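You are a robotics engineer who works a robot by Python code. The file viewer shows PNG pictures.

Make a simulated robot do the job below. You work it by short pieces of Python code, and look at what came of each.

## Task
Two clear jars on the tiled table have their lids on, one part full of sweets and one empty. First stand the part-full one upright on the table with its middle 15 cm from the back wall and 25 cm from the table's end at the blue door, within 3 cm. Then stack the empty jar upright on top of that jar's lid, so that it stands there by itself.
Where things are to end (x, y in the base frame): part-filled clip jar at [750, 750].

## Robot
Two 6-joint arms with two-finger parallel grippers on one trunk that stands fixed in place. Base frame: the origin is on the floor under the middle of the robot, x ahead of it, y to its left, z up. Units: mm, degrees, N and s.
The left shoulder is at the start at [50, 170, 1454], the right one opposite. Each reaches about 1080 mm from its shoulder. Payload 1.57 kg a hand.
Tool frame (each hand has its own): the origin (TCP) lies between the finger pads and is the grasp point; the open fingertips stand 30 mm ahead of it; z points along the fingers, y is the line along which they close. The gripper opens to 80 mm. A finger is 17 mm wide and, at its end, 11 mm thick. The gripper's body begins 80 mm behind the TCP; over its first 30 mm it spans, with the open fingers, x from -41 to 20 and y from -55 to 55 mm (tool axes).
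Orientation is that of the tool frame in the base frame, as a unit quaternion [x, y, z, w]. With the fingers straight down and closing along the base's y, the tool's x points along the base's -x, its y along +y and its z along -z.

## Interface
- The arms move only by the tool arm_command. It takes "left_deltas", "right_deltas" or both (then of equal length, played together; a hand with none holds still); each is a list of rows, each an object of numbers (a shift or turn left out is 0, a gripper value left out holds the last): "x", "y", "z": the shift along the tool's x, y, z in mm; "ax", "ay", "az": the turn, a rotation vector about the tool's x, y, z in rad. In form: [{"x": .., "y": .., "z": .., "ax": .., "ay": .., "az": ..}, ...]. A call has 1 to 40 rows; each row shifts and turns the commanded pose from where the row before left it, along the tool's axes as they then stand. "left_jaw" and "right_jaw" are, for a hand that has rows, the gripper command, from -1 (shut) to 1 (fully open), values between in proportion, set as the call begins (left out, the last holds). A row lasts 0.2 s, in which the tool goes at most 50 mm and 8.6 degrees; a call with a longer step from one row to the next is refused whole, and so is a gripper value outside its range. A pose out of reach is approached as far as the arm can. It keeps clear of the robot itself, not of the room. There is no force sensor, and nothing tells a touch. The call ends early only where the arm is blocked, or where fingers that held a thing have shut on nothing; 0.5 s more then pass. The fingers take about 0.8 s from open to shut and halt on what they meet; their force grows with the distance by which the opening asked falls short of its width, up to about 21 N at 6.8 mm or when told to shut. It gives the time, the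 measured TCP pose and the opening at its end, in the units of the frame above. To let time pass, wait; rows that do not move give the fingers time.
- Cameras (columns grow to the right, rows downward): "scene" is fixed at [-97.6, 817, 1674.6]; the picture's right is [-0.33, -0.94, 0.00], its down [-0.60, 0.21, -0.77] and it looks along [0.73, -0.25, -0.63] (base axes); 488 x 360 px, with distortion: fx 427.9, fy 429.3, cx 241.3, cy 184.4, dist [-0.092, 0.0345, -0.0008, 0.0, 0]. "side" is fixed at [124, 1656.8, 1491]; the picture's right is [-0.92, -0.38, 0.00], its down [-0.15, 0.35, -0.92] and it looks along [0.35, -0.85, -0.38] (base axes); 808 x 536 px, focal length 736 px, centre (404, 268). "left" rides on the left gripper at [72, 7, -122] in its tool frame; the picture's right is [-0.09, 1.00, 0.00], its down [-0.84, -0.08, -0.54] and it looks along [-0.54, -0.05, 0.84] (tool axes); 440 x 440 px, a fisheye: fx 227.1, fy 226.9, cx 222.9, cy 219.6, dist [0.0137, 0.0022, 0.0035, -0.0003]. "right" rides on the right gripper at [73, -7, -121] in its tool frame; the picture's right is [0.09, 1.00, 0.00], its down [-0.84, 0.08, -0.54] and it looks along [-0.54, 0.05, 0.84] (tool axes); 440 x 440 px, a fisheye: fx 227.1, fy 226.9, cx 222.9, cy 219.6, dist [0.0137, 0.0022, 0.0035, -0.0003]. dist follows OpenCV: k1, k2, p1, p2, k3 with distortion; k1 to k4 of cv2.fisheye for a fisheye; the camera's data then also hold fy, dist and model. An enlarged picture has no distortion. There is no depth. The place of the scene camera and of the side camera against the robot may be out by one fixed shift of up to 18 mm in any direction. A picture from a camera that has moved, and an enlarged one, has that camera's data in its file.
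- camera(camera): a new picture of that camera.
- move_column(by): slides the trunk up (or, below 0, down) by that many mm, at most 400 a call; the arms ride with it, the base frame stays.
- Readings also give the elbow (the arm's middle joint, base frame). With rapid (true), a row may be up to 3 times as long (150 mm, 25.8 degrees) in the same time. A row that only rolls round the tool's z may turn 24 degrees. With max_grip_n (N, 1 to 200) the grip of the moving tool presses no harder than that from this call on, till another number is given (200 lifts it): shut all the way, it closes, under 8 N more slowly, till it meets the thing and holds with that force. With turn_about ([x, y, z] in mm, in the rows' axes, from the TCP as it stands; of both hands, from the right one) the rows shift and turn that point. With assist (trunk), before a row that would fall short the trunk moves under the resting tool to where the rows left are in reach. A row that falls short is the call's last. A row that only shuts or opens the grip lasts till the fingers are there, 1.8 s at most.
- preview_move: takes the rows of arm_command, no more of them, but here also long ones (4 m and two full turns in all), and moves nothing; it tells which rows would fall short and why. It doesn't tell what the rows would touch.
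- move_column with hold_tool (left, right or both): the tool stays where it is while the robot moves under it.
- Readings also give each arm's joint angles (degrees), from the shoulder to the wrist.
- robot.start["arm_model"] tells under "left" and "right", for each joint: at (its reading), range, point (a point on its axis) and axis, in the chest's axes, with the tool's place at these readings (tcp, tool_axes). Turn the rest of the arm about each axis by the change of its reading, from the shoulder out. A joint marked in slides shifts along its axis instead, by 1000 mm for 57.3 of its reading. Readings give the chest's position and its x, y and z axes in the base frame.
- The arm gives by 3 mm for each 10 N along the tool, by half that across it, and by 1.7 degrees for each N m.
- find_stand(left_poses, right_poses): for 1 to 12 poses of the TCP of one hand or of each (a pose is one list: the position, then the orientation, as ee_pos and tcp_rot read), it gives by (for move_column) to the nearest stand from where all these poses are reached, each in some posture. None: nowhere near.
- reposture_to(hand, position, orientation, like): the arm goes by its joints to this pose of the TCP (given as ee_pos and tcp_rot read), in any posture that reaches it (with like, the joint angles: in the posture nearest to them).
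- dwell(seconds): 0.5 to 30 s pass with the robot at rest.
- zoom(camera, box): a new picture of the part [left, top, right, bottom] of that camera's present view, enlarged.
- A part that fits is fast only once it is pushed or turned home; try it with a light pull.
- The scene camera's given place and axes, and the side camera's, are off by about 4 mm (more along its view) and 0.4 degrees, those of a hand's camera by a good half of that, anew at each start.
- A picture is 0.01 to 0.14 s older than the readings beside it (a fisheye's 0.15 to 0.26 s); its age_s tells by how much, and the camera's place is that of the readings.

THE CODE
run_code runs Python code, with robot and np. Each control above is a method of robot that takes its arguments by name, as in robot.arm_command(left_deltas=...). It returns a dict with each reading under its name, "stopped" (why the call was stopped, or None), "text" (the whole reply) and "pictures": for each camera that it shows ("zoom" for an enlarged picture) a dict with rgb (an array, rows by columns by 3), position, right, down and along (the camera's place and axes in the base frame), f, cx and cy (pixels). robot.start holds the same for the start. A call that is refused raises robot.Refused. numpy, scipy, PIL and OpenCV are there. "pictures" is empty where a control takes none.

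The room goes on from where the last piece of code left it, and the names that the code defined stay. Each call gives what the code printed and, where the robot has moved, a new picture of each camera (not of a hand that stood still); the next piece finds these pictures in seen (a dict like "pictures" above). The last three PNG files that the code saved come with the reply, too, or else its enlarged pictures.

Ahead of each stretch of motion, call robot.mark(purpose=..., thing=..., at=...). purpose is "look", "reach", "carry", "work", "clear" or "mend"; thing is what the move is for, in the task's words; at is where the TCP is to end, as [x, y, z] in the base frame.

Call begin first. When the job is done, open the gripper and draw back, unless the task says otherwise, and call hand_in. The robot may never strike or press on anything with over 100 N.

Request:
begin()

```text
The code runs in /workdir/runs/start0.
clock: 0.0
left_ee_pos: [793.4, 170.2, 1232.4]
left_tcp_rot: [0.0, 1.0, 0.001, 0.001]
left_grip_width: 80.0
left_joint angles: [0.0, 0.0, 7.8, 11.8, 0.0, -89.9, 0.0]
left_elbow: [689.5, 167.9, 1452.7]
right_ee_pos: [767.4, 31.4, 1232.3]
right_tcp_rot: [0.0, 1.0, 0.0, -0.001]
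right_grip_width: 80.1
right_joint angles: [-15.7, 0.0, 9.1, 10.6, 0.0, -90.0, 15.7]
right_elbow: [668.6, 2.4, 1451.4]
trunk travel left (down, up): [-959.0, 11.0]
chest position: [2.1, 0.9, 1453.2]
chest axes: [[1.0, 0.0, -0.0017], [0.0, 1.0, -0.0003], [0.0017, 0.0003, 1.0]]
at 0 s; pictures: scene, right, left, side
```

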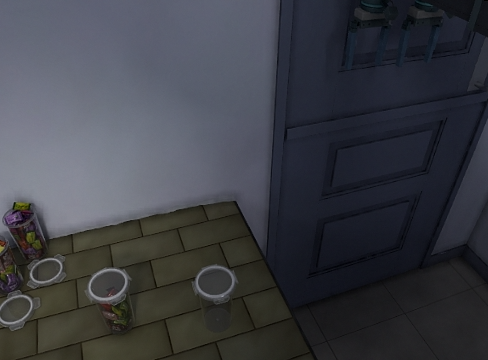

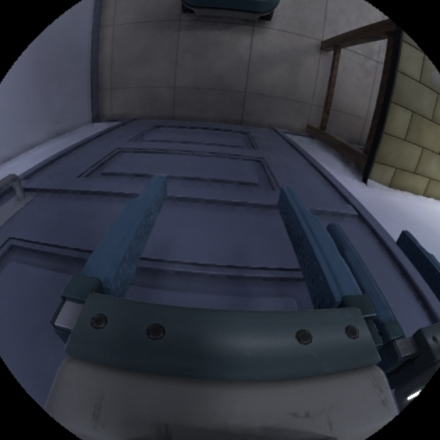

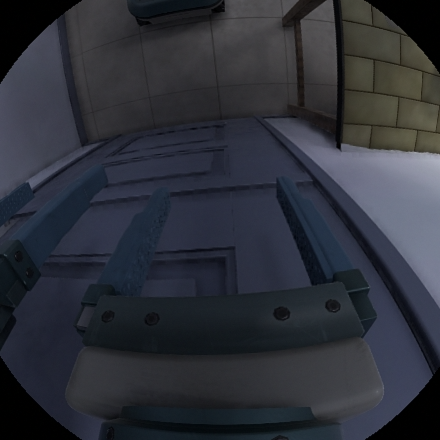

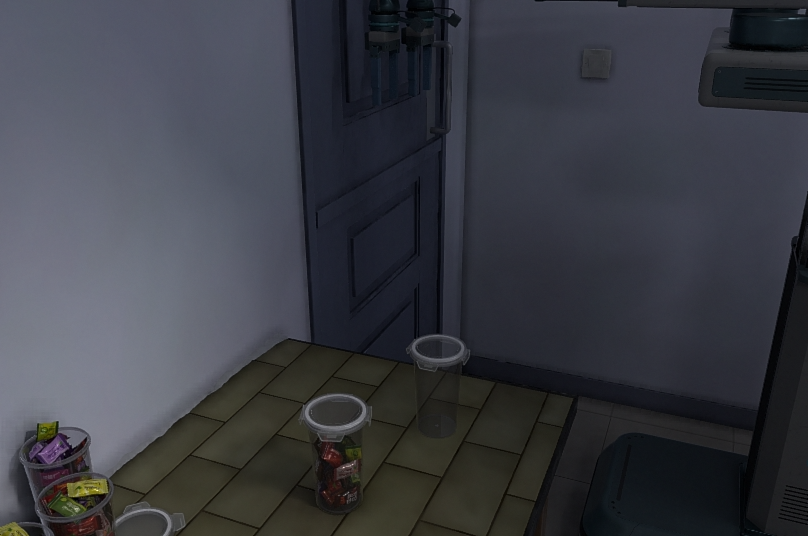

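```python
import json
from PIL import Image
s=robot.start
print(s.keys())
print(s['arm_model'])
for k,p in s['pictures'].items():
    print(k,{a:b for a,b in p.items() if a!='rgb'})
def save(p,name,g=0.6,sc=1):
    im=(255*(p['rgb']/255.)**g).astype(np.uint8)
    I=Image.fromarray(im)
    if sc!=1: I=I.resize((int(I.width*sc),int(I.height*sc)),Image.BICUBIC)
    I.save(name)
Z={}
Z['sideA']=robot.zoom(camera='side',box=[270,382,410,522])['pictures']['zoom']
Z['sideB']=robot.zoom(camera='side',box=[370,315,510,455])['pictures']['zoom']
Z['sceneA']=robot.zoom(camera='scene',box=[68,256,158,346])['pictures']['zoom']
for k,p in Z.items():
    print(k,p['rgb'].shape,{a:b for a,b in p.items() if a!='rgb'}); save(p,k+'.png')
```

```text
dict_keys(['stopped', 'text', 'clock', 'left_ee_pos', 'left_tcp_rot', 'left_grip_width', 'left_joint angles', 'left_elbow', 'right_ee_pos', 'right_tcp_rot', 'right_grip_width', 'right_joint angles', 'right_elbow', 'trunk travel left (down, up)', 'chest position', 'chest axes', 'pictures', 'arm_model'])
{'left': {'at': [0.0, 0.0, 7.77, 11.78, -0.02, -89.91, 0.0], 'range': [[-107.0, 107.0], [0.0, 0.0], [0.0, 14.0], [0.0, 14.0], [-164.0, 164.0], [-115.0, 115.0], [-172.0, 172.0]], 'point': [[47.7, 169.6, -109.1], [47.5, 169.5, 0.9], [463.1, 169.5, 1.6], [688.8, 169.5, 2.0], [688.8, 169.5, 2.0], [788.8, 169.5, 2.1], [789.0, 169.5, -62.9]], 'axis': [[-0.0017, -0.0003, 1.0], [0.0, 0.0, 0.0], [1.0, 0.0, 0.0017], [1.0, 0.0, 0.0017], [-1.0, 0.0, -0.0017], [0.0, -1.0, -0.0006], [-0.0034, -0.0006, 1.0]], 'slides': [False, False, True, True, False, False, False], 'tcp': [789.5, 169.6, -217.9], 'tool_axes': [[-1.0, 0.0001, -0.0034], [0.0001, 1.0, 0.0006], [0.0034, 0.0006, -1.0]]}, 'right': {'at': [-15.66, 0.01, 9.05, 10.56, -0.01, -89.96, 15.66], 'range': [[-107.0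, 107.0], [0.0, 0.0], [0.0, 14.0], [0.0, 14.0], [-164.0, 164.0], [-115.0, 115.0], [-172.0, 172.0]], 'point': [[47.7, -170.4, -109.2], [47.5, -170.5, 0.8], [469.2, -52.2, 1.5], [666.0, 3.0, 1.9], [666.0, 3.0, 1.9], [762.3, 29.9, 2.1], [762.4, 30.0, -62.9]], 'axis': [[0.0017, 0.0003, -1.0], [0.0, 0.0, 0.0], [0.9629, 0.27, 0.0018], [0.9629, 0.27, 0.0018], [0.9629, 0.27, 0.0018], [0.27, -0.9629, 0.0004], [0.0025, 0.0003, -1.0]], 'slides': [False, False, True, True, False, False, False], 'tcp': [762.8, 30.0, -217.9], 'tool_axes': [[-1.0, 0.0, -0.0025], [0.0, 1.0, 0.0003], [0.0025, 0.0003, -1.0]]}}
scene {'position': array([ -97.6,  817. , 1674.6]), 'right': array([-0.3271, -0.945 ,  0.    ]), 'down': array([-0.5994,  0.2075, -0.7731]), 'along': array([ 0.7306, -0.2529, -0.6342]), 'f': 427.9, 'cx': 241.3, 'cy': 184.4, 'fy': 429.3, 'dist': array([-0.092 ,  0.0345, -0.0008,  0.    ,  0.    ]), 'model': 'radial', 'age_s': 0.106}
right {'position': array([ 694.8,   24.5, 1353.9]), 'right': array([-9.340e-02,  9.956e-01, -6.000e-04]), 'down': array([0.8377, 0.0789, 0.5403]), 'along': array([ 0.5381,  0.05  , -0.8414]), 'f': 227.1, 'cx': 222.9, 'cy': 219.6, 'fy': 226.9, 'dist': array([ 0.0137,  0.0022,  0.0035, -0.0003]), 'model': 'fisheye', 'age_s': 0.23}
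left {'position': array([ 720.9,  177.4, 1354. ]), 'right': array([ 9.190e-02,  9.957e-01, -8.000e-04]), 'down': array([ 0.8371, -0.0768,  0.5416]), 'along': array([ 0.5392, -0.0505, -0.8406]), 'f': 227.1, 'cx': 222.9, 'cy': 219.6, 'fy': 226.9, 'dist': array([ 0.0137,  0.0022,  0.0035, -0.0003]), 'model': 'fisheye', 'age_s': 0.191}
side {'position': array([ 124. , 1656.8, 1491. ]), 'right': array([-0.924 , -0.3823,  0.    ]), 'down': array([-0.1461,  0.3532, -0.9241]), 'along': array([ 0.3533, -0.8539, -0.3822]), 'f': 736.3, 'cx': 404.0, 'cy': 268.0, 'age_s': 0.1}
sideA (536, 808, 3) {'position': array([ 124. , 1656.8, 1491. ]), 'right': array([-0.924 , -0.3823,  0.    ]), 'down': array([-0.1461,  0.3532, -0.9241]), 'along': array([ 0.3533, -0.8539, -0.3822]), 'f': 2819.1, 'cx': 649.0, 'cy': -436.5, 'age_s': 0.1}
sideB (536, 808, 3) {'position': array([ 124. , 1656.8, 1491. ]), 'right': array([-0.924 , -0.3823,  0.    ]), 'down': array([-0.1461,  0.3532, -0.9241]), 'along': array([ 0.3533, -0.8539, -0.3822]), 'f': 2819.1, 'cx': 266.2, 'cy': -179.9, 'age_s': 0.1}
sceneA (360, 488, 3) {'position': array([ -97.6,  817. , 1674.6]), 'right': array([-0.3271, -0.945 ,  0.    ]), 'down': array([-0.5994,  0.2075, -0.7731]), 'along': array([ 0.7306, -0.2529, -0.6342]), 'f': 1641.0, 'cx': 745.9, 'cy': -275.6, 'age_s': 0.106}
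at 0 s; pictures: sideA.png, sideB.png, sceneA.png
```

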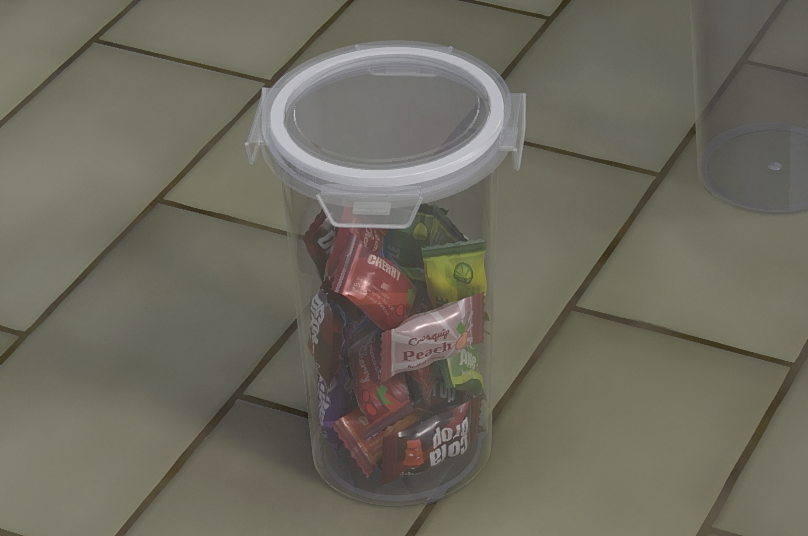

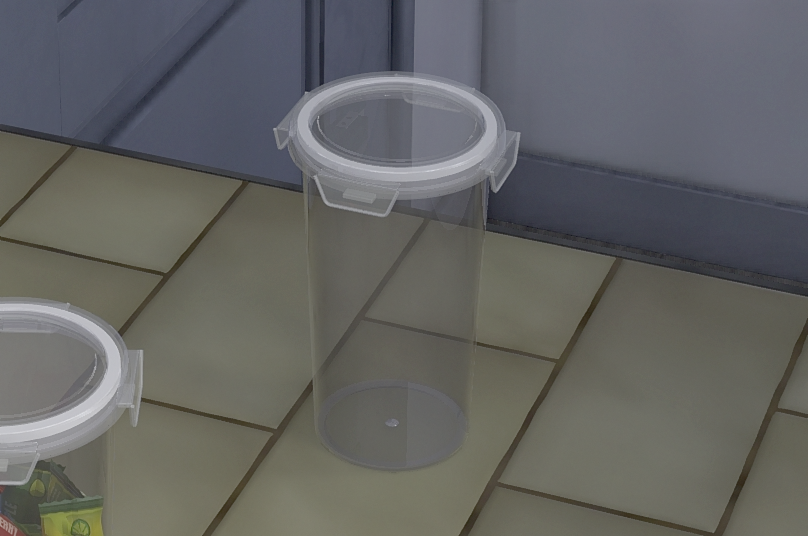

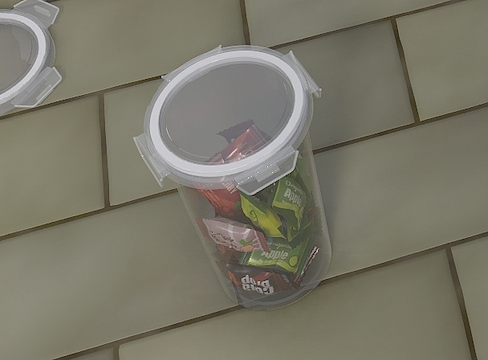

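```python
Z['sceneB']=robot.zoom(camera='scene',box=[170,252,260,342])['pictures']['zoom']
Z['sceneC']=robot.zoom(camera='scene',box=[170,185,260,275])['pictures']['zoom']
Z['sideC']=robot.zoom(camera='side',box=[230,310,370,450])['pictures']['zoom']
for k in ['sceneB','sceneC','sideC']:
    p=Z[k]; print(k,p['f'],p['cx'],p['cy']); save(p,k+'.png',sc=2 if 'scene' in k else 1)
```

```text
sceneB 1673.0 348.3 -264.2
sceneC 1703.0 349.4 -2.5
sideC 2819.1 802.2 -160.8
at 0 s; pictures: sceneB.png, sceneC.png, sideC.png
```

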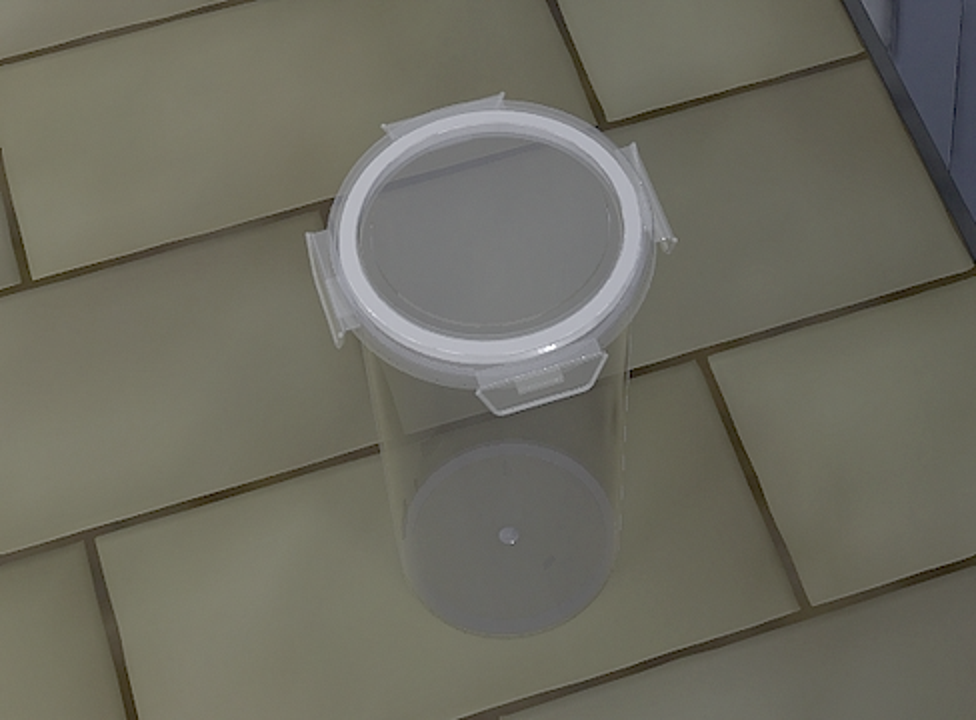

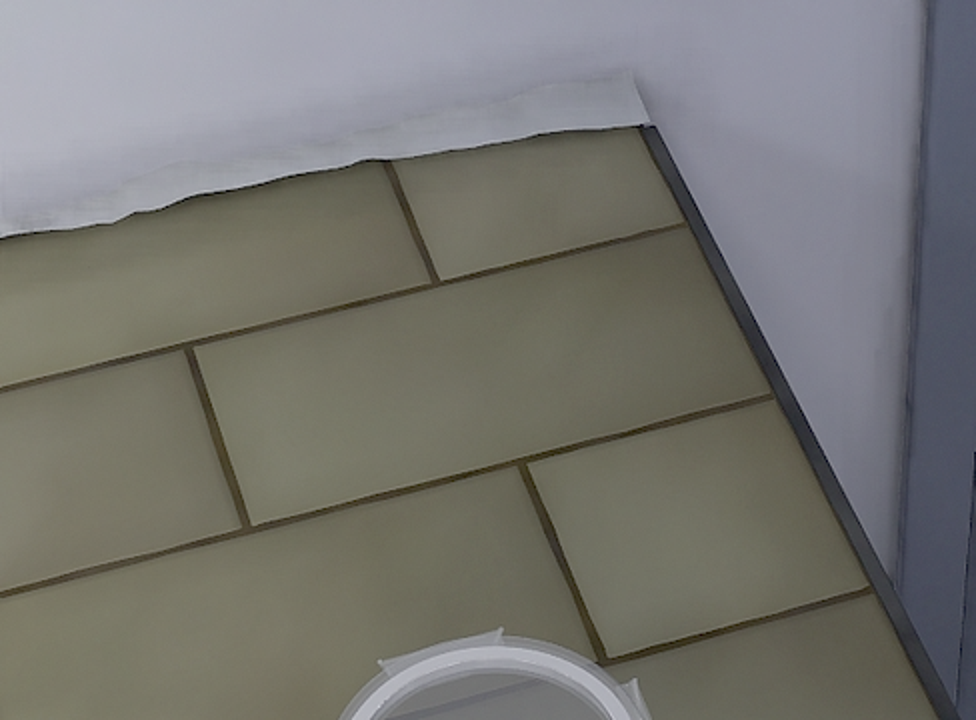

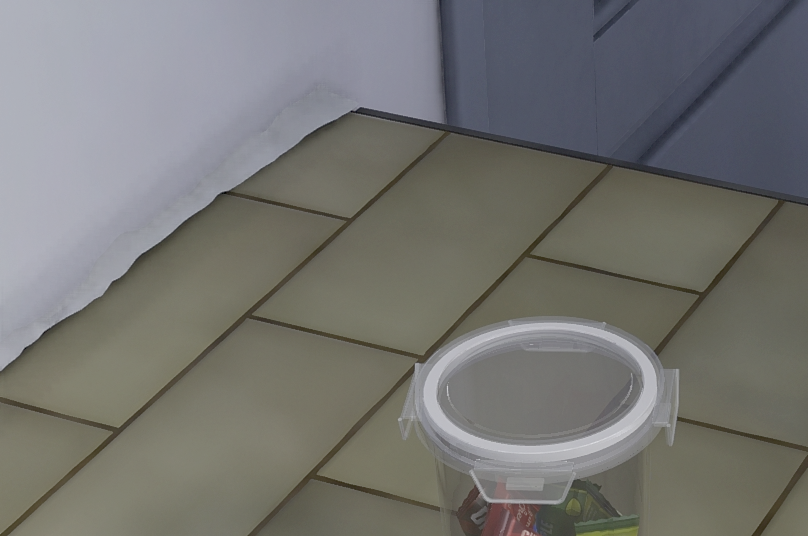

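```python
import cv2
from scipy.spatial.transform import Rotation as Rot, Slerp
from scipy.optimize import least_squares
def Rc(p): return np.array([p['right'],p['down'],p['along']]).T
def Kof(p): return np.array([[p['f'],0,p['cx']],[0,p.get('fy',p['f']),p['cy']],[0,0,1.]])
def ray(p,u,v):
    m=p.get('model')
    pt=np.array([[[u,v]]],float)
    if m=='fisheye': x,y=cv2.fisheye.undistortPoints(pt,Kof(p),np.array(p['dist'],float))[0,0]
    elif m=='radial': x,y=cv2.undistortPoints(pt,Kof(p),np.array(p['dist'],float))[0,0]
    else: x,y=(u-p['cx'])/p['f'],(v-p['cy'])/p['f']
    d=Rc(p)@np.array([x,y,1]); return np.array(p['position'],float),d/np.linalg.norm(d)
def proj(p,P):
    P=np.atleast_2d(np.array(P,float)); c=(P-p['position'])@Rc(p); m=p.get('model')
    if m=='fisheye': return cv2.fisheye.projectPoints(c[None],np.zeros(3),np.zeros(3),Kof(p),np.array(p['dist'],float))[0].reshape(-1,2)
    if m=='radial': return cv2.projectPoints(c,np.zeros(3),np.zeros(3),Kof(p),np.array(p['dist'],float))[0].reshape(-1,2)
    return np.c_[c[:,0]/c[:,2]*p['f']+p['cx'],c[:,1]/c[:,2]*p['f']+p['cy']]
def tri(*rs):
    A=np.zeros((3,3));b=np.zeros(3)
    for o,d in rs:
        M=np.eye(3)-np.outer(d,d);A+=M;b+=M@o
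    X=np.linalg.solve(A,b)
    return X.round(1),[round(np.linalg.norm(np.cross(X-o,d)),1) for o,d in rs]
def onz(p,u,v,z):
    o,d=ray(p,u,v); return o+d*(z-o[2])/d[2]
print('B bottom',tri(ray(Z['sideB'],391,423),ray(Z['sceneB'],508/2,536/2)))
print('B top',tri(ray(Z['sideB'],397.5,125),ray(Z['sceneB'],491/2,236/2)))
print('A top',tri(ray(Z['sideA'],387,112),ray(Z['sceneA'],227,111)))
print('corner',tri(ray(Z['sideC'],360,107),ray(Z['sceneC'],654/2,124/2)))
for a,b in [((351,219),(437,284)),((249,316),(189,346)),((422,358),(247,528)),((528,256),(523,462)),((702,293),(604,662)),((448,132),(686,224)),((612,166),(774,397))]:
    print(tri(ray(Z['sideC'],*a),ray(Z['sceneC'],b[0]/2,b[1]/2)))
Z['sideG']=robot.zoom(camera='side',box=[340,0,480,140])['pictures']['zoom']
Z['sceneG']=robot.zoom(camera='scene',box=[335,0,457,90])['pictures']['zoom']
Z['leftT']=robot.zoom(camera='left',box=[320,50,440,170])['pictures']['zoom']
for k in ['sideG','sceneG','leftT']:
    p=Z[k]; print(k,{a:b for a,b in p.items() if a!='rgb'}); save(p,k+'.png',g=0.5,sc=1 if 'side' in k else 2)
```

```text
B bottom (array([469.3, 681.3, 780.1]), [np.float64(0.5), np.float64(0.5)])
B top (array([468.7, 681. , 926.5]), [np.float64(0.0), np.float64(0.0)])
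A top (array([536.8, 903.8, 926.7]), [np.float64(0.3), np.float64(0.3)])
corner (array([859.7, 503.9, 779.9]), [np.float64(2.0), np.float64(2.0)])
(array([801.9, 609.3, 779.7]), [np.float64(1.4), np.float64(1.4)])
(array([800.6, 704.2, 778.9]), [np.float64(1.7), np.float64(1.7)])
(array([707.6, 704.4, 778.6]), [np.float64(1.4), np.float64(1.4)])
(array([705.5, 604.7, 778.3]), [np.float64(1.9), np.float64(1.9)])
(array([611.3, 605.1, 778.7]), [np.float64(0.7), np.float64(0.7)])
(array([802.1, 510.4, 779.5]), [np.float64(1.7), np.float64(1.7)])
(array([706.1, 509.7, 779. ]), [np.float64(1.5), np.float64(1.5)])
sideG {'position': array([ 124. , 1656.8, 1491. ]), 'right': array([-0.924 , -0.3823,  0.    ]), 'down': array([-0.1461,  0.3532, -0.9241]), 'along': array([ 0.3533, -0.8539, -0.3822]), 'f': 2819.1, 'cx': 381.0, 'cy': 1026.1, 'age_s': 0.1}
sceneG {'position': array([ -97.6,  817. , 1674.6]), 'right': array([-0.3271, -0.945 ,  0.    ]), 'down': array([-0.5994,  0.2075, -0.7731]), 'along': array([ 0.7306, -0.2529, -0.6342]), 'f': 1613.1, 'cx': -355.4, 'cy': 717.1, 'age_s': 0.106}
leftT {'position': array([ 720.9,  177.4, 1354. ]), 'right': array([ 9.190e-02,  9.957e-01, -8.000e-04]), 'down': array([ 0.8371, -0.0768,  0.5416]), 'along': array([ 0.5392, -0.0505, -0.8406]), 'f': 230.6, 'cx': -54.7, 'cy': 494.3, 'age_s': 0.191}
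at 0 s; pictures: sideG.png, sceneG.png, leftT.png
```

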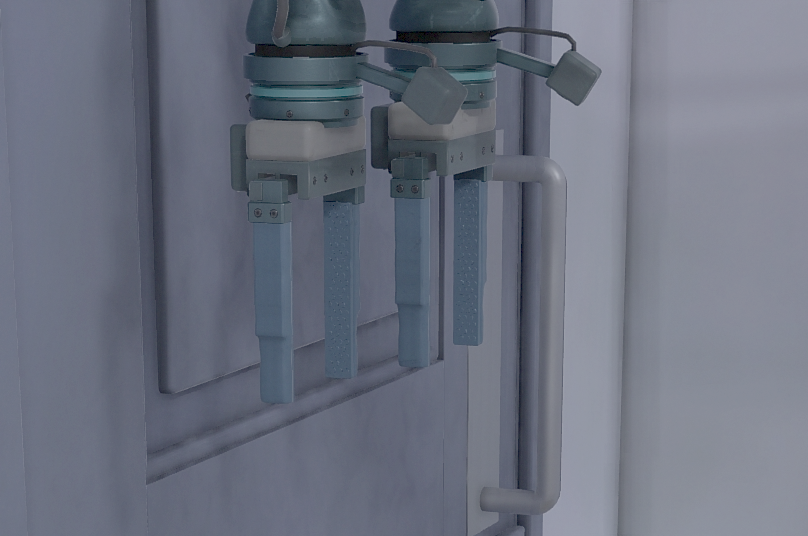

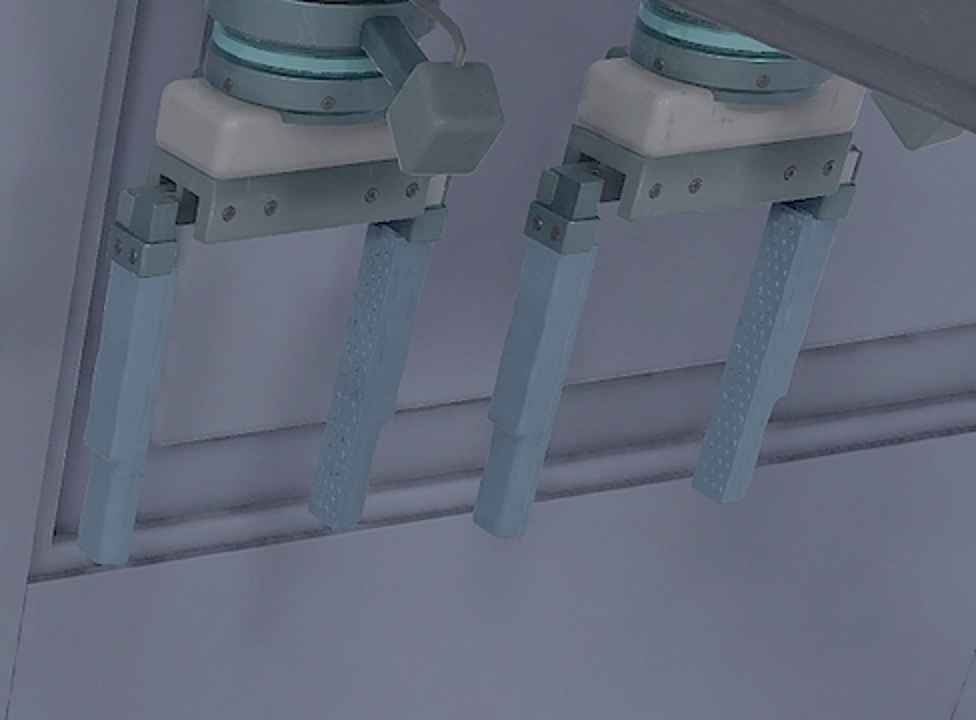

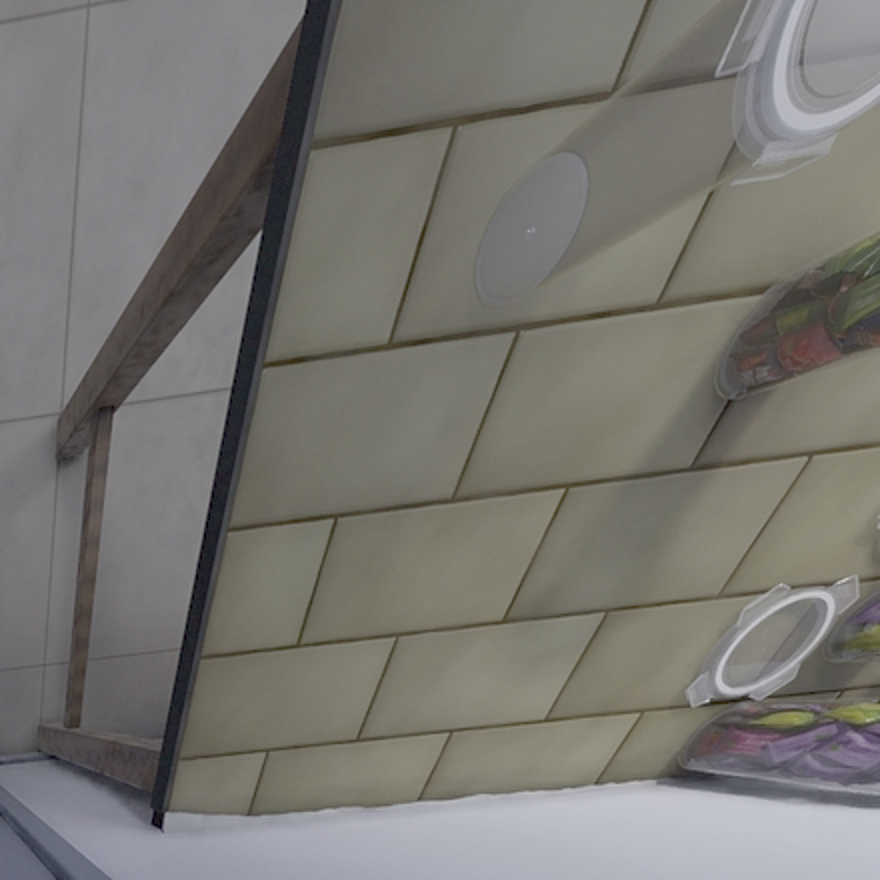

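```python
tips=[[793.4,170.2+45.5,1202.4],[793.4,170.2-45.5,1202.4],[767.4,31.4+45.5,1202.3],[767.4,31.4-45.5,1202.3]]
print(proj(Z['sideG'],tips)); print(proj(Z['sceneG'],tips)*2)
for t,a,b in zip(tips,[(277,402),(342,377),(414,365),(468,344)],[(104,557),(335,521),(499,530),(719,495)]):
    X,e=tri(ray(Z['sideG'],*a),ray(Z['sceneG'],b[0]/2,b[1]/2)); print(X,X-t,e)
for z in (770,780,790):
    print(z)
    for n,u in [('Bdot',(531,231)),('802,609',(268,751)),('800,704',(360,739)),('707,704',(397,636)),('705,604',(301,644)),('611,605',(335,517)),('corner',(153,829))]:
        print(n,onz(Z['leftT'],u[0]/2,u[1]/2,z).round(1))
# sizes
def wid(p,a,b,P):
    d=(np.array(P)-p['position'])@p['along']; return np.hypot(a[0]-b[0],a[1]-b[1])*d/p['f']
print('B bottom',wid(Z['sideB'],(315,425),(469,425),[469,681,780]))
print('B upper',wid(Z['sideB'],(303,185),(489,185),[469,681,897]))
print('B lid',wid(Z['sideB'],(288,128),(507,128),[469,681,926]))
print('B ring',wid(Z['sideB'],(297,128),(498,128),[469,681,926]),wid(Z['sideB'],(309,128),(486,128),[469,681,926]))
print('wall',onz(Z['sceneC'],632/2,70/2,780),tri(ray(Z['sceneC'],632/2,70/2),ray(Z['sideC'],322,84)))
Z['sceneD']=robot.zoom(camera='scene',box=[0,190,200,340])['pictures']['zoom']; save(Z['sceneD'],'sceneD.png',sc=2)
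save(s['pictures']['side'],'side.png',g=0.5,sc=1.5)
```

```text
[[260.19564445 418.26203963]
 [325.12469095 392.05319332]
 [396.8679808  382.24363883]
 [451.75322623 359.24565774]]
[[ 99.13493419 574.53362511]
 [329.0714168  537.98645308]
 [490.23080047 549.06695066]
 [709.02693205 513.55076861]]
[ 779.8  223.7 1214.6] [-13.6   8.   12.2] [np.float64(1.1), np.float64(1.1)]
[ 779.1  134.3 1214.7] [-14.3   9.6  12.3] [np.float64(1.3), np.float64(1.3)]
[ 752.8   87.2 1215.9] [-14.6  10.3  13.6] [np.float64(1.0), np.float64(1.0)]
[ 753.1   -3.1 1215.3] [-14.3  11.   13. ] [np.float64(1.3), np.float64(1.3)]
770
Bdot [482.  669.3 770. ]
802,609 [816.4 596.4 770. ]
800,704 [813.4 694.5 770. ]
707,704 [721.  689.7 770. ]
705,604 [718.8 595.9 770. ]
611,605 [625.4 590.7 770. ]
corner [892.3 485.5 770. ]
780
Bdot [486.1 660.8 780. ]
802,609 [814.7 589.3 780. ]
800,704 [811.8 685.6 780. ]
707,704 [721. 681. 780.]
705,604 [718.8 588.7 780. ]
611,605 [627.  583.7 780. ]
corner [889.3 480.2 780. ]
790
Bdot [490.2 652.4 790. ]
802,609 [813.1 582.1 790. ]
800,704 [810.2 676.7 790. ]
707,704 [721.  672.2 790. ]
705,604 [718.9 581.6 790. ]
611,605 [628.6 576.6 790. ]
corner [886.4 474.9 790. ]
B bottom 67.02058149054663
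B upper 77.99654894115143
B lid 90.97360834308822
B ring 83.49632546557412 73.52661496222198
wall [896.72234194 501.32275988 780.        ] (array([881.7, 505.7, 790.5]), [np.float64(2.3), np.float64(2.3)])
at 0 s; pictures: sceneD.png, side.png
```

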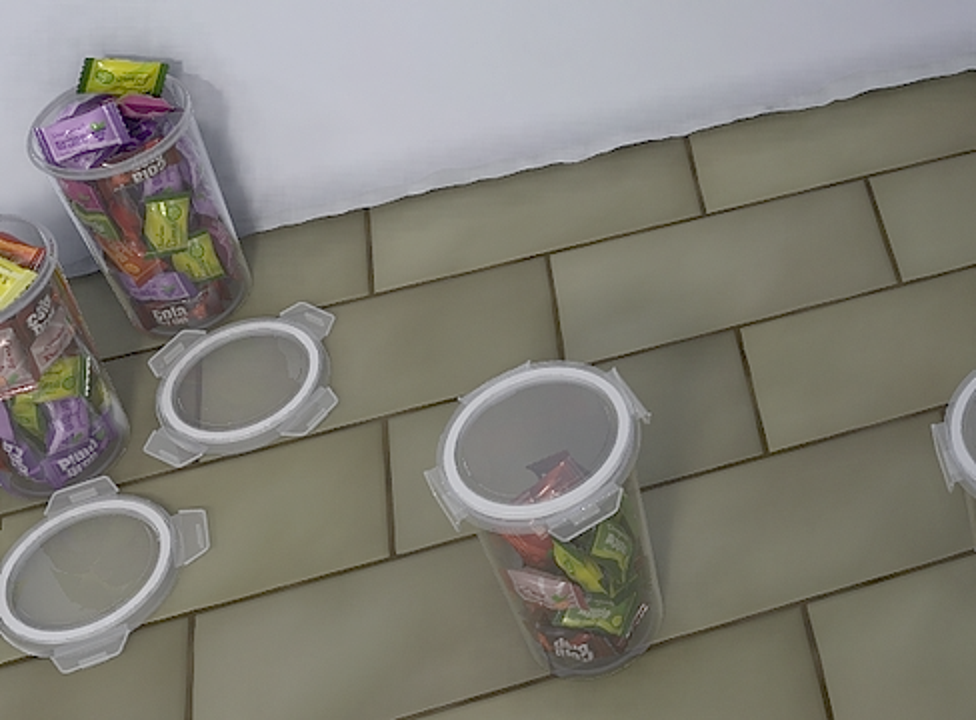

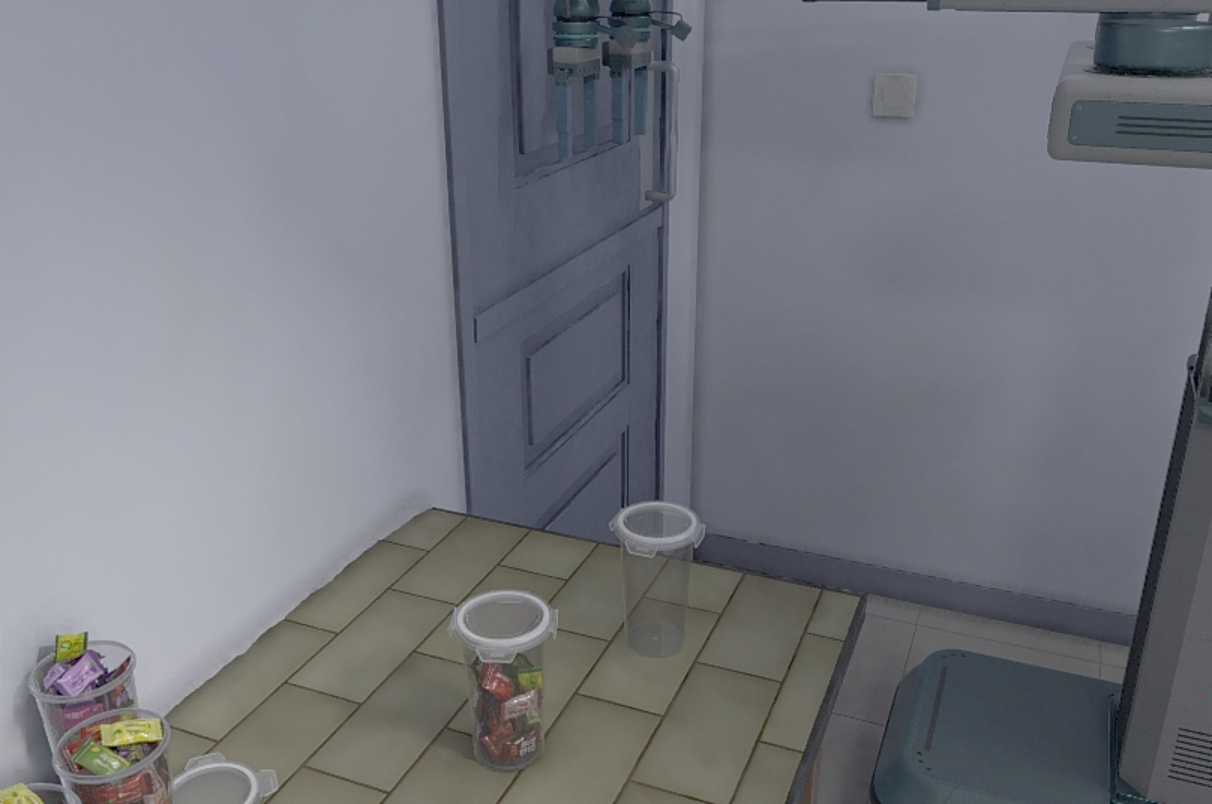

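```python
OFF=np.array([-14,10,12.5])
def Rtool(head,pitch):
    h,t=np.radians([head,pitch]); f=np.array([np.cos(h),np.sin(h),0]); up=np.array([0,0,1.])
    z=f*np.cos(t)-up*np.sin(t); x=-f*np.sin(t)-up*np.cos(t); y=np.cross(z,x)
    return Rot.from_matrix(np.c_[x,y,z])
def rows_from(p0,R0,poses):
    rows=[];p=np.array(p0,float);R=R0
    for q,Rq in poses:
        d=R.inv().apply(np.array(q)-p); a=(R.inv()*Rq).as_rotvec()
        rows.append(dict(x=float(d[0]),y=float(d[1]),z=float(d[2]),ax=float(a[0]),ay=float(a[1]),az=float(a[2]))); p=np.array(q,float);R=Rq
    return rows
p0=np.array(s['left_ee_pos']);R0=Rot.from_quat(s['left_tcp_rot'])
print(Rtool(0,90).as_quat())
for dz in (20,50,100,300):
    print(dz,robot.preview_move(left_deltas=[dict(z=dz)])['text'])
print(robot.preview_move(left_deltas=rows_from(p0,R0,[([470,850,1361],Rtool(30,25))]))['text'])
print(robot.preview_move(left_deltas=rows_from(p0,R0,[([470,850,1100],Rtool(30,25)),([470,850,830],Rtool(30,25))]))['text'])
print(robot.find_stand(left_poses=[[470,850,820]+list(Rtool(30,25).as_quat())])['text'])
print('cam',proj(Z['sideG'],s['pictures']['left']['position']+OFF), tri(ray(Z['sideG'],434,95),ray(Z['sceneG'],445/2,119/2))[0]-OFF-p0)
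print('handle',tri(ray(s['pictures']['side'],447,131),ray(s['pictures']['right'],14,180)))
Z['arm']=robot.zoom(camera='side',box=[500,0,808,200])['pictures']['zoom']; save(Z['arm'],'arm.png',g=0.5)
```

```text
[-0.000000e+00  1.000000e+00  0.000000e+00  3.061617e-17]
20 left hand would fall short: row 1 (row 1: the arm can't take that pose from this posture; short by 20.0 mm and 0.0 degrees; no clear posture reaches the last pose from here; with assist the robot looks for a place from which the rows are in reach)
50 left hand would fall short: row 1 (row 1: the arm can't take that pose from this posture; short by 49.0 mm and 0.0 degrees; the last pose is in reach with the trunk moved by -50.0 mm; with assist the robot looks for a place from which the rows are in reach)
100 left hand would fall short: row 1 (row 1: the arm can't take that pose from this posture; short by 99.0 mm and 0.0 degrees; the last pose is in reach with the trunk moved by -100.0 mm; with assist the robot looks for a place from which the rows are in reach)
300 left hand would fall short: row 1 (row 1: the arm can't take that pose from this posture; short by 299.0 mm and 0.0 degrees; the last pose is in reach with the trunk moved by -300.0 mm; with assist the robot looks for a place from which the rows are in reach)
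left hand would fall short: row 1 (row 1: the arm can't take that pose from this posture; short by 752.0 mm and 69.0 degrees; another posture of the arm reaches the last pose; with assist the robot looks for a place from which the rows are in reach)
left hand would fall short: row 1, 2 (row 1: the arm can't take that pose from this posture; short by 753.0 mm and 69.0 degrees; no clear posture reaches the last pose from here; with assist the robot looks for a place from which the rows are in reach)
by: None
cam [[424.27409705 111.90311623]] [-77.1   6.  131.2]
handle (array([ 839.2, -391.6, 1033.5]), [np.float64(4.9), np.float64(4.9)])
at 0 s; pictures: scene, side, arm.png
```

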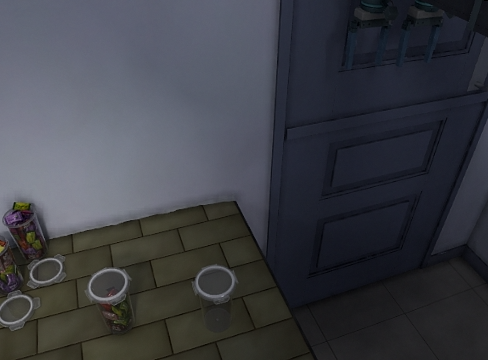

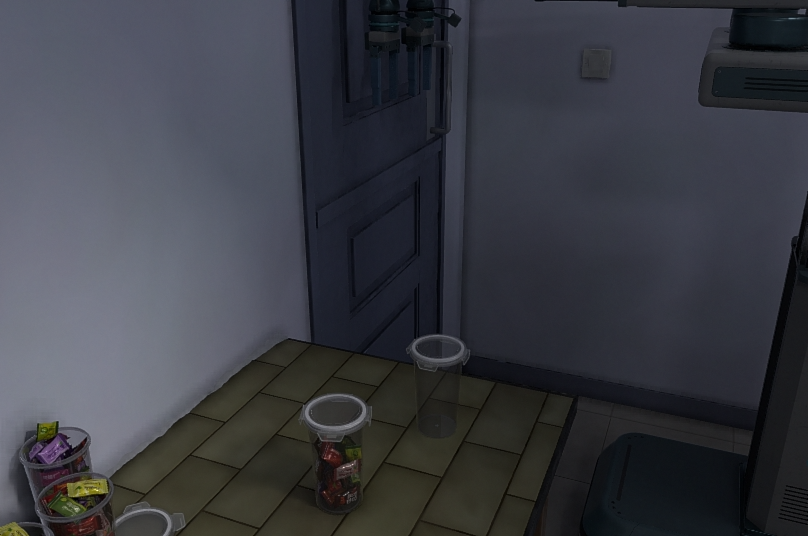

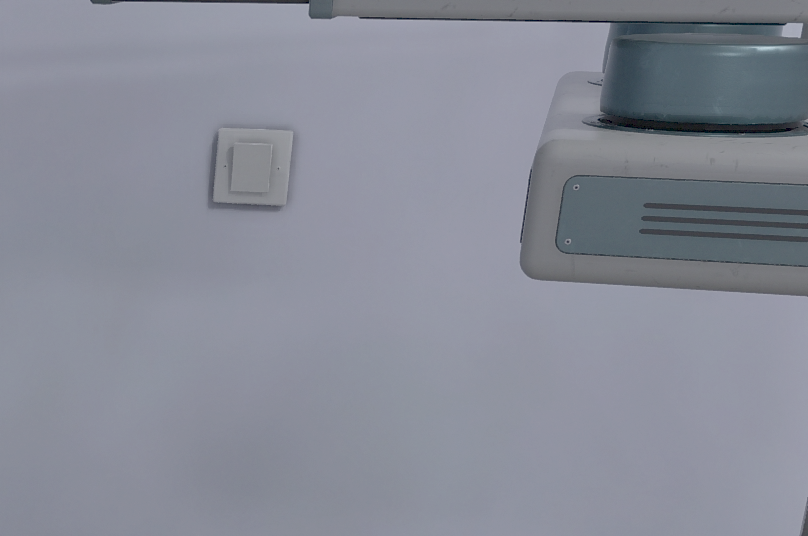

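```python
am=s['arm_model']['left']
def fk(q,st):
    pts=np.array(am['point'],float); ax=np.array(am['axis'],float); tcp=np.array(am['tcp'],float); T=np.array(am['tool_axes'],float).T
    for i in range(7):
        d=q[i]-am['at'][i]
        if np.linalg.norm(ax[i])==0: continue
        if am['slides'][i]:
            v=ax[i]*d*1000/57.3; pts[i+1:]+=v; tcp=tcp+v
        else:
            R=Rot.from_rotvec(ax[i]/np.linalg.norm(ax[i])*np.radians(d)); o=pts[i].copy()
            if i<6: pts[i+1:]=R.apply(pts[i+1:]-o)+o; ax[i+1:]=R.apply(ax[i+1:])
            tcp=R.apply(tcp-o)+o; T=R.as_matrix()@T
    C=np.array(st['chest axes']).T; c=np.array(st['chest position'])
    return C@tcp+c,Rot.from_matrix(C@T),pts@C.T+c
print(fk(s['left_joint angles'],s)[0])
L=220.
SH=np.array([50,170.5])
def pose_w(yaw,r,head,pitch,zw):
    R=Rtool(head,pitch); w=np.r_[SH+r*np.array([np.cos(np.radians(yaw)),np.sin(np.radians(yaw))]),zw]
    return w+R.apply([0,0,L]),R
def params(p,R):
    z=R.apply([0,0,1]); w=np.array(p)-L*z; y=R.apply([0,1,0]); head=np.degrees(np.arctan2(-y[0],y[1]))
    f=np.array([np.cos(np.radians(head)),np.sin(np.radians(head)),0])
    d=w[:2]-SH
    return np.array([np.degrees(np.arctan2(d[1],d[0])),np.linalg.norm(d),head,np.degrees(np.arctan2(-z[2],z@f)),w[2]])
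a=params(p0,R0); b=params([470,850,1359.4],Rtool(30,25)); print(a,b)
poses=[pose_w(*(a+(b-a)*t)) for t in np.linspace(0,1,25)[1:]]
print(robot.preview_move(left_deltas=rows_from(p0,R0,poses))['text'])
for z in (800,810,820,830,860):
    print(z,robot.find_stand(left_poses=[[470,850,z]+list(Rtool(30,25).as_quat())])['text'])
def circ(c,r,n=120):
    t=np.linspace(0,2*np.pi,n,endpoint=False); return np.array(c)+np.c_[r*np.cos(t),r*np.sin(t),0*t]
def overlay(p,sets,name,sc=2,g=0.6):
    im=(255*(p['rgb']/255.)**g).astype(np.uint8); im=cv2.resize(im,None,fx=sc,fy=sc,interpolation=cv2.INTER_CUBIC)
    cols=[(255,0,0),(0,255,0),(0,255,255),(255,255,0),(255,0,255)]
    for i,S in enumerate(sets):
        for u,v in proj(p,S)*sc:
            if abs(u)<1e4 and abs(v)<1e4: cv2.circle(im,(int(round(u)),int(round(v))),1,cols[i%5],-1)
    Image.fromarray(im).save(name)
Z['sideB2']=robot.zoom(camera='side',box=[395,355,485,445])['pictures']['zoom']
Z['sideA2']=robot.zoom(camera='side',box=[292,385,382,450])['pictures']['zoom']
def stretch(p,name,sc=1.5,lo=1,hi=99):
    im=p['rgb'].astype(float); a,b=np.percentile(im,[lo,hi]); im=(255*np.clip((im-a)/(b-a),0,1)**0.8).astype(np.uint8)
    Image.fromarray(cv2.resize(im,None,fx=sc,fy=sc,interpolation=cv2.INTER_CUBIC)).save(name)
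stretch(Z['sideB2'],'b2.png'); stretch(Z['sideA2'],'a2.png')
```

```text
[ 792.14057032  170.35781119 1233.9070318 ]
[-5.70674227e-02  7.42960369e+02  1.14591559e-04  8.98854081e+01
  1.45239912e+03] [  66.89858727  630.3530013    30.           25.         1452.37601758]
every row is in reach
800 by: None
810 by: None
820 by: None
830 by: None
860 by: -500.0
at 0 s; pictures: scene, side, b2.png, a2.png
```

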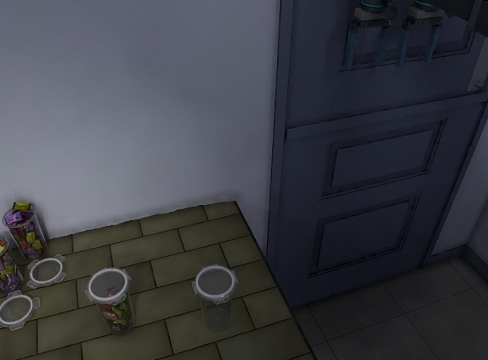

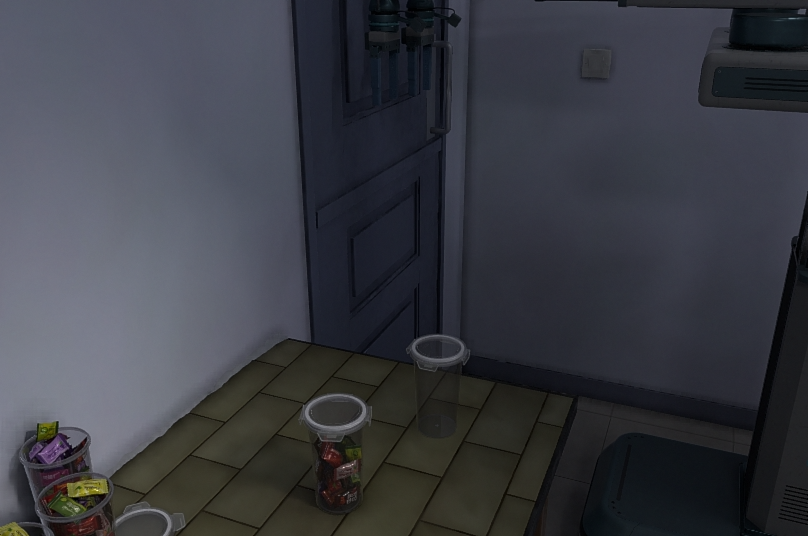

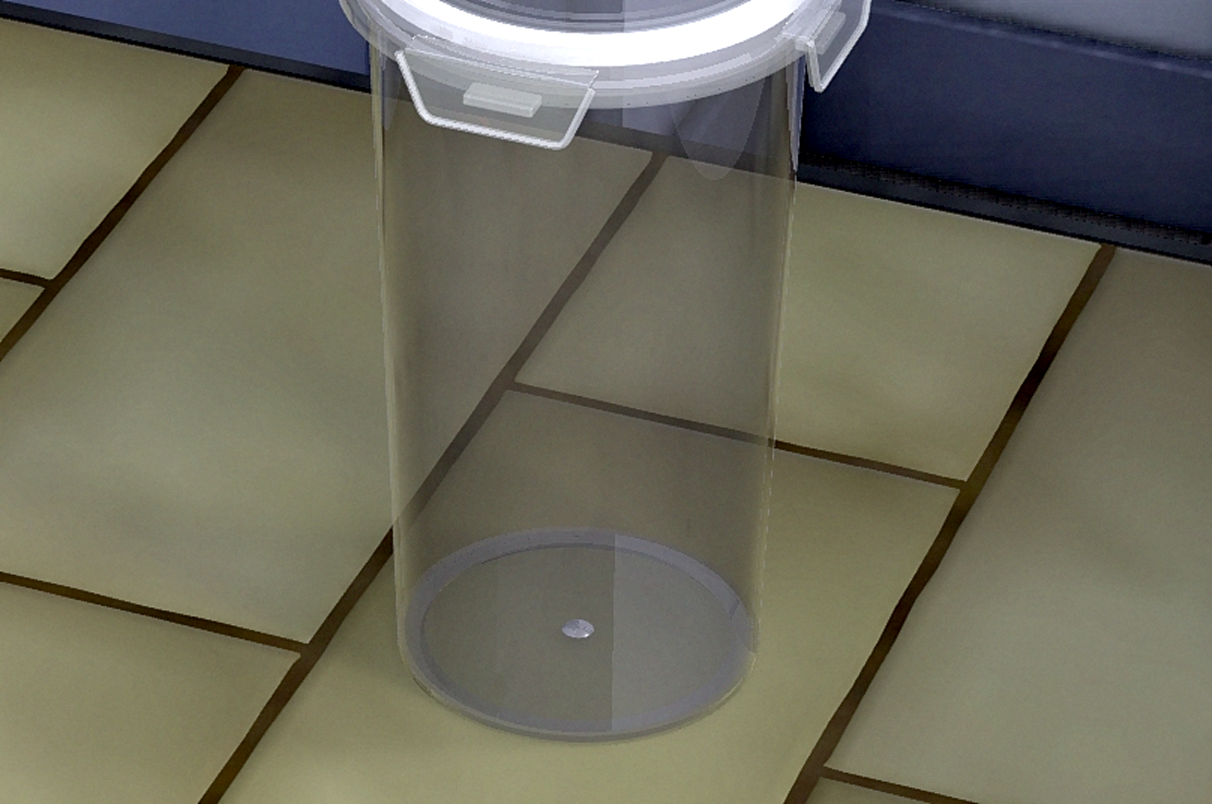

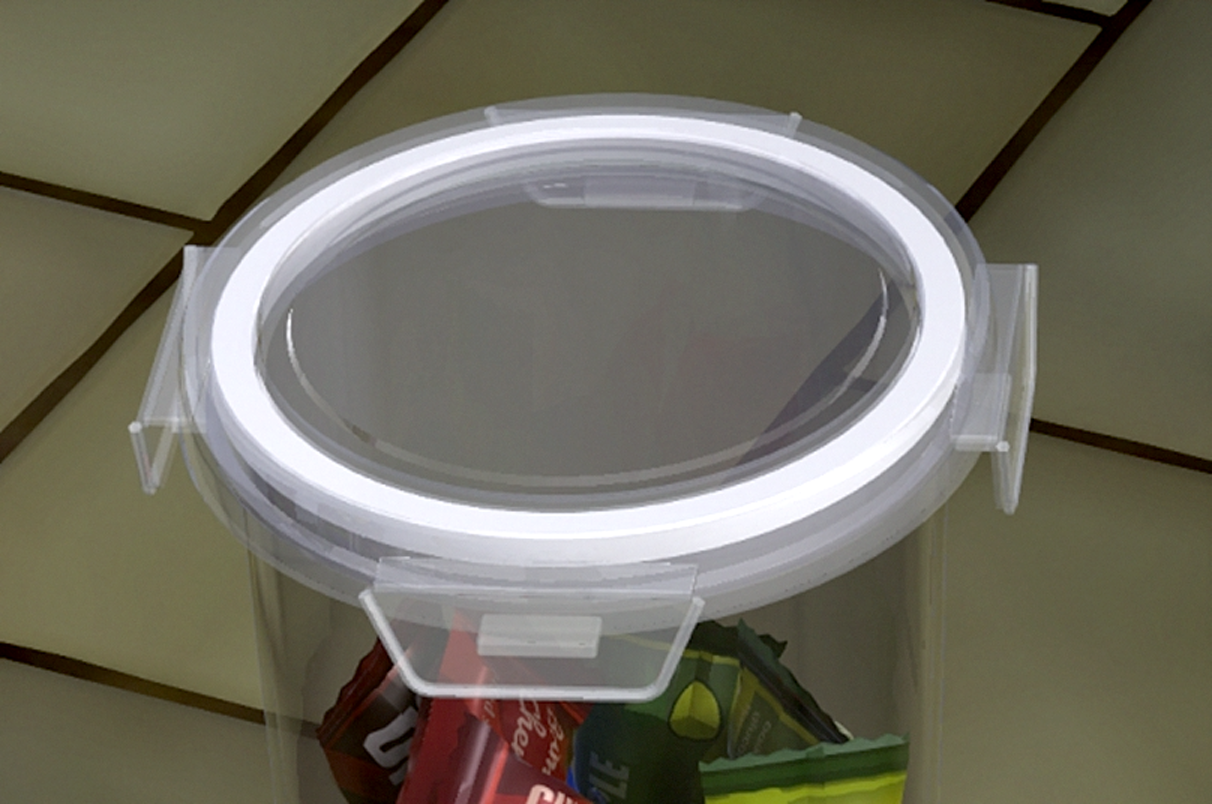

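```python
for P in ([470,850,760],[470,850,910],[470,850,960],[600,300,810],[600,300,760]):
    print(P,robot.find_stand(left_poses=[P+list(Rtool(30,25).as_quat())])['text'])
from scipy.ndimage import map_coordinates, gaussian_filter
from scipy.optimize import minimize
def ringscore(p,G,c,ri,ro):
    sc=0
    for r,w in (((ri+ro)/2-1.2,1),((ri+ro)/2+1.2,1),((ri+ro)/2,1),(ri-1.8,-1.5),(ro+1.8,-1.5)):
        uv=proj(p,circ(c,r,200))-0.5
        sc+=w*map_coordinates(G,[uv[:,1],uv[:,0]],order=1,mode='nearest').mean()
    return sc
def fitring(ps,c0,fixz=None):
    c=np.array(c0,float)
    for sg in (5,2,1):
        Gs=[gaussian_filter(p['rgb'].astype(float).min(2),sg) for p in ps]
        f=lambda x:-sum(ringscore(p,G,x if fixz is None else [x[0],x[1],fixz],37,41.7) for p,G in zip(ps,Gs))
        r=minimize(f,c,method='Nelder-Mead',options=dict(initial_simplex=np.vstack([c,c+2*np.eye(3)]),xatol=0.02)); c=r.x
    if fixz is not None: c[2]=fixz
    return c.round(2),round(-r.fun,1)
cA=fitring([Z['sideA'],Z['sceneA']],[536.8,903.8,926.7]);cB=fitring([Z['sideB'],Z['sceneB']],[468.7,681,926.5]);print(cA,cB)
cA=cA[0];cB=cB[0]
def axdist(p,u,v,c):
    o,d=ray(p,u,v); t=((c[:2]-o[:2])@d[:2])/(d[:2]@d[:2]); X=o+t*d
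    return round(np.linalg.norm(X[:2]-c[:2]),1),round(X[2],1)
for u,v in [(371,80),(378,230),(388,430),(393,528),(398,630),(804,70),(797,180),(783,330),(774,440),(759,640)]:
    print(u,v,axdist(Z['sideB2'],u/1.5,v/1.5,cB))
overlay(Z['sideA2'],[circ(cA+[0,0,1.5],41.7),circ(cA+[0,0,3],45),circ(cA+[0,0,0],33.3)],'a2.png',sc=1.5)
overlay(Z['sideB2'],[circ([cB[0],cB[1],778.5],32),circ([cB[0],cB[1],838],36)],'b2.png',sc=1.5)
overlay(Z['sceneB'],[circ([cB[0],cB[1],778.5],32),circ([cB[0],cB[1],838],36),circ(cB+[0,0,3],45),circ(cB+[0,0,0],33.3)],'b3.png',sc=2.5)
```

```text
[470, 850, 760] by: -600.0
[470, 850, 910] by: None
[470, 850, 960] by: -400.0
[600, 300, 810] by: None
[600, 300, 760] by: None
(array([536.62, 903.68, 927.15]), np.float64(342.2)) (array([469.4 , 680.84, 926.96]), np.float64(275.5))
371 80 (np.float64(38.4), np.float64(896.3))
378 230 (np.float64(37.0), np.float64(865.1))
388 430 (np.float64(34.9), np.float64(822.5))
393 528 (np.float64(33.8), np.float64(801.3))
398 630 (np.float64(32.8), np.float64(778.8))
804 70 (np.float64(39.2), np.float64(900.7))
797 180 (np.float64(38.6), np.float64(878.0))
783 330 (np.float64(37.0), np.float64(846.4))
774 440 (np.float64(36.1), np.float64(822.8))
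759 640 (np.float64(34.5), np.float64(779.1))
at 0 s; pictures: scene, side, a2.png, b2.png, b3.png
```

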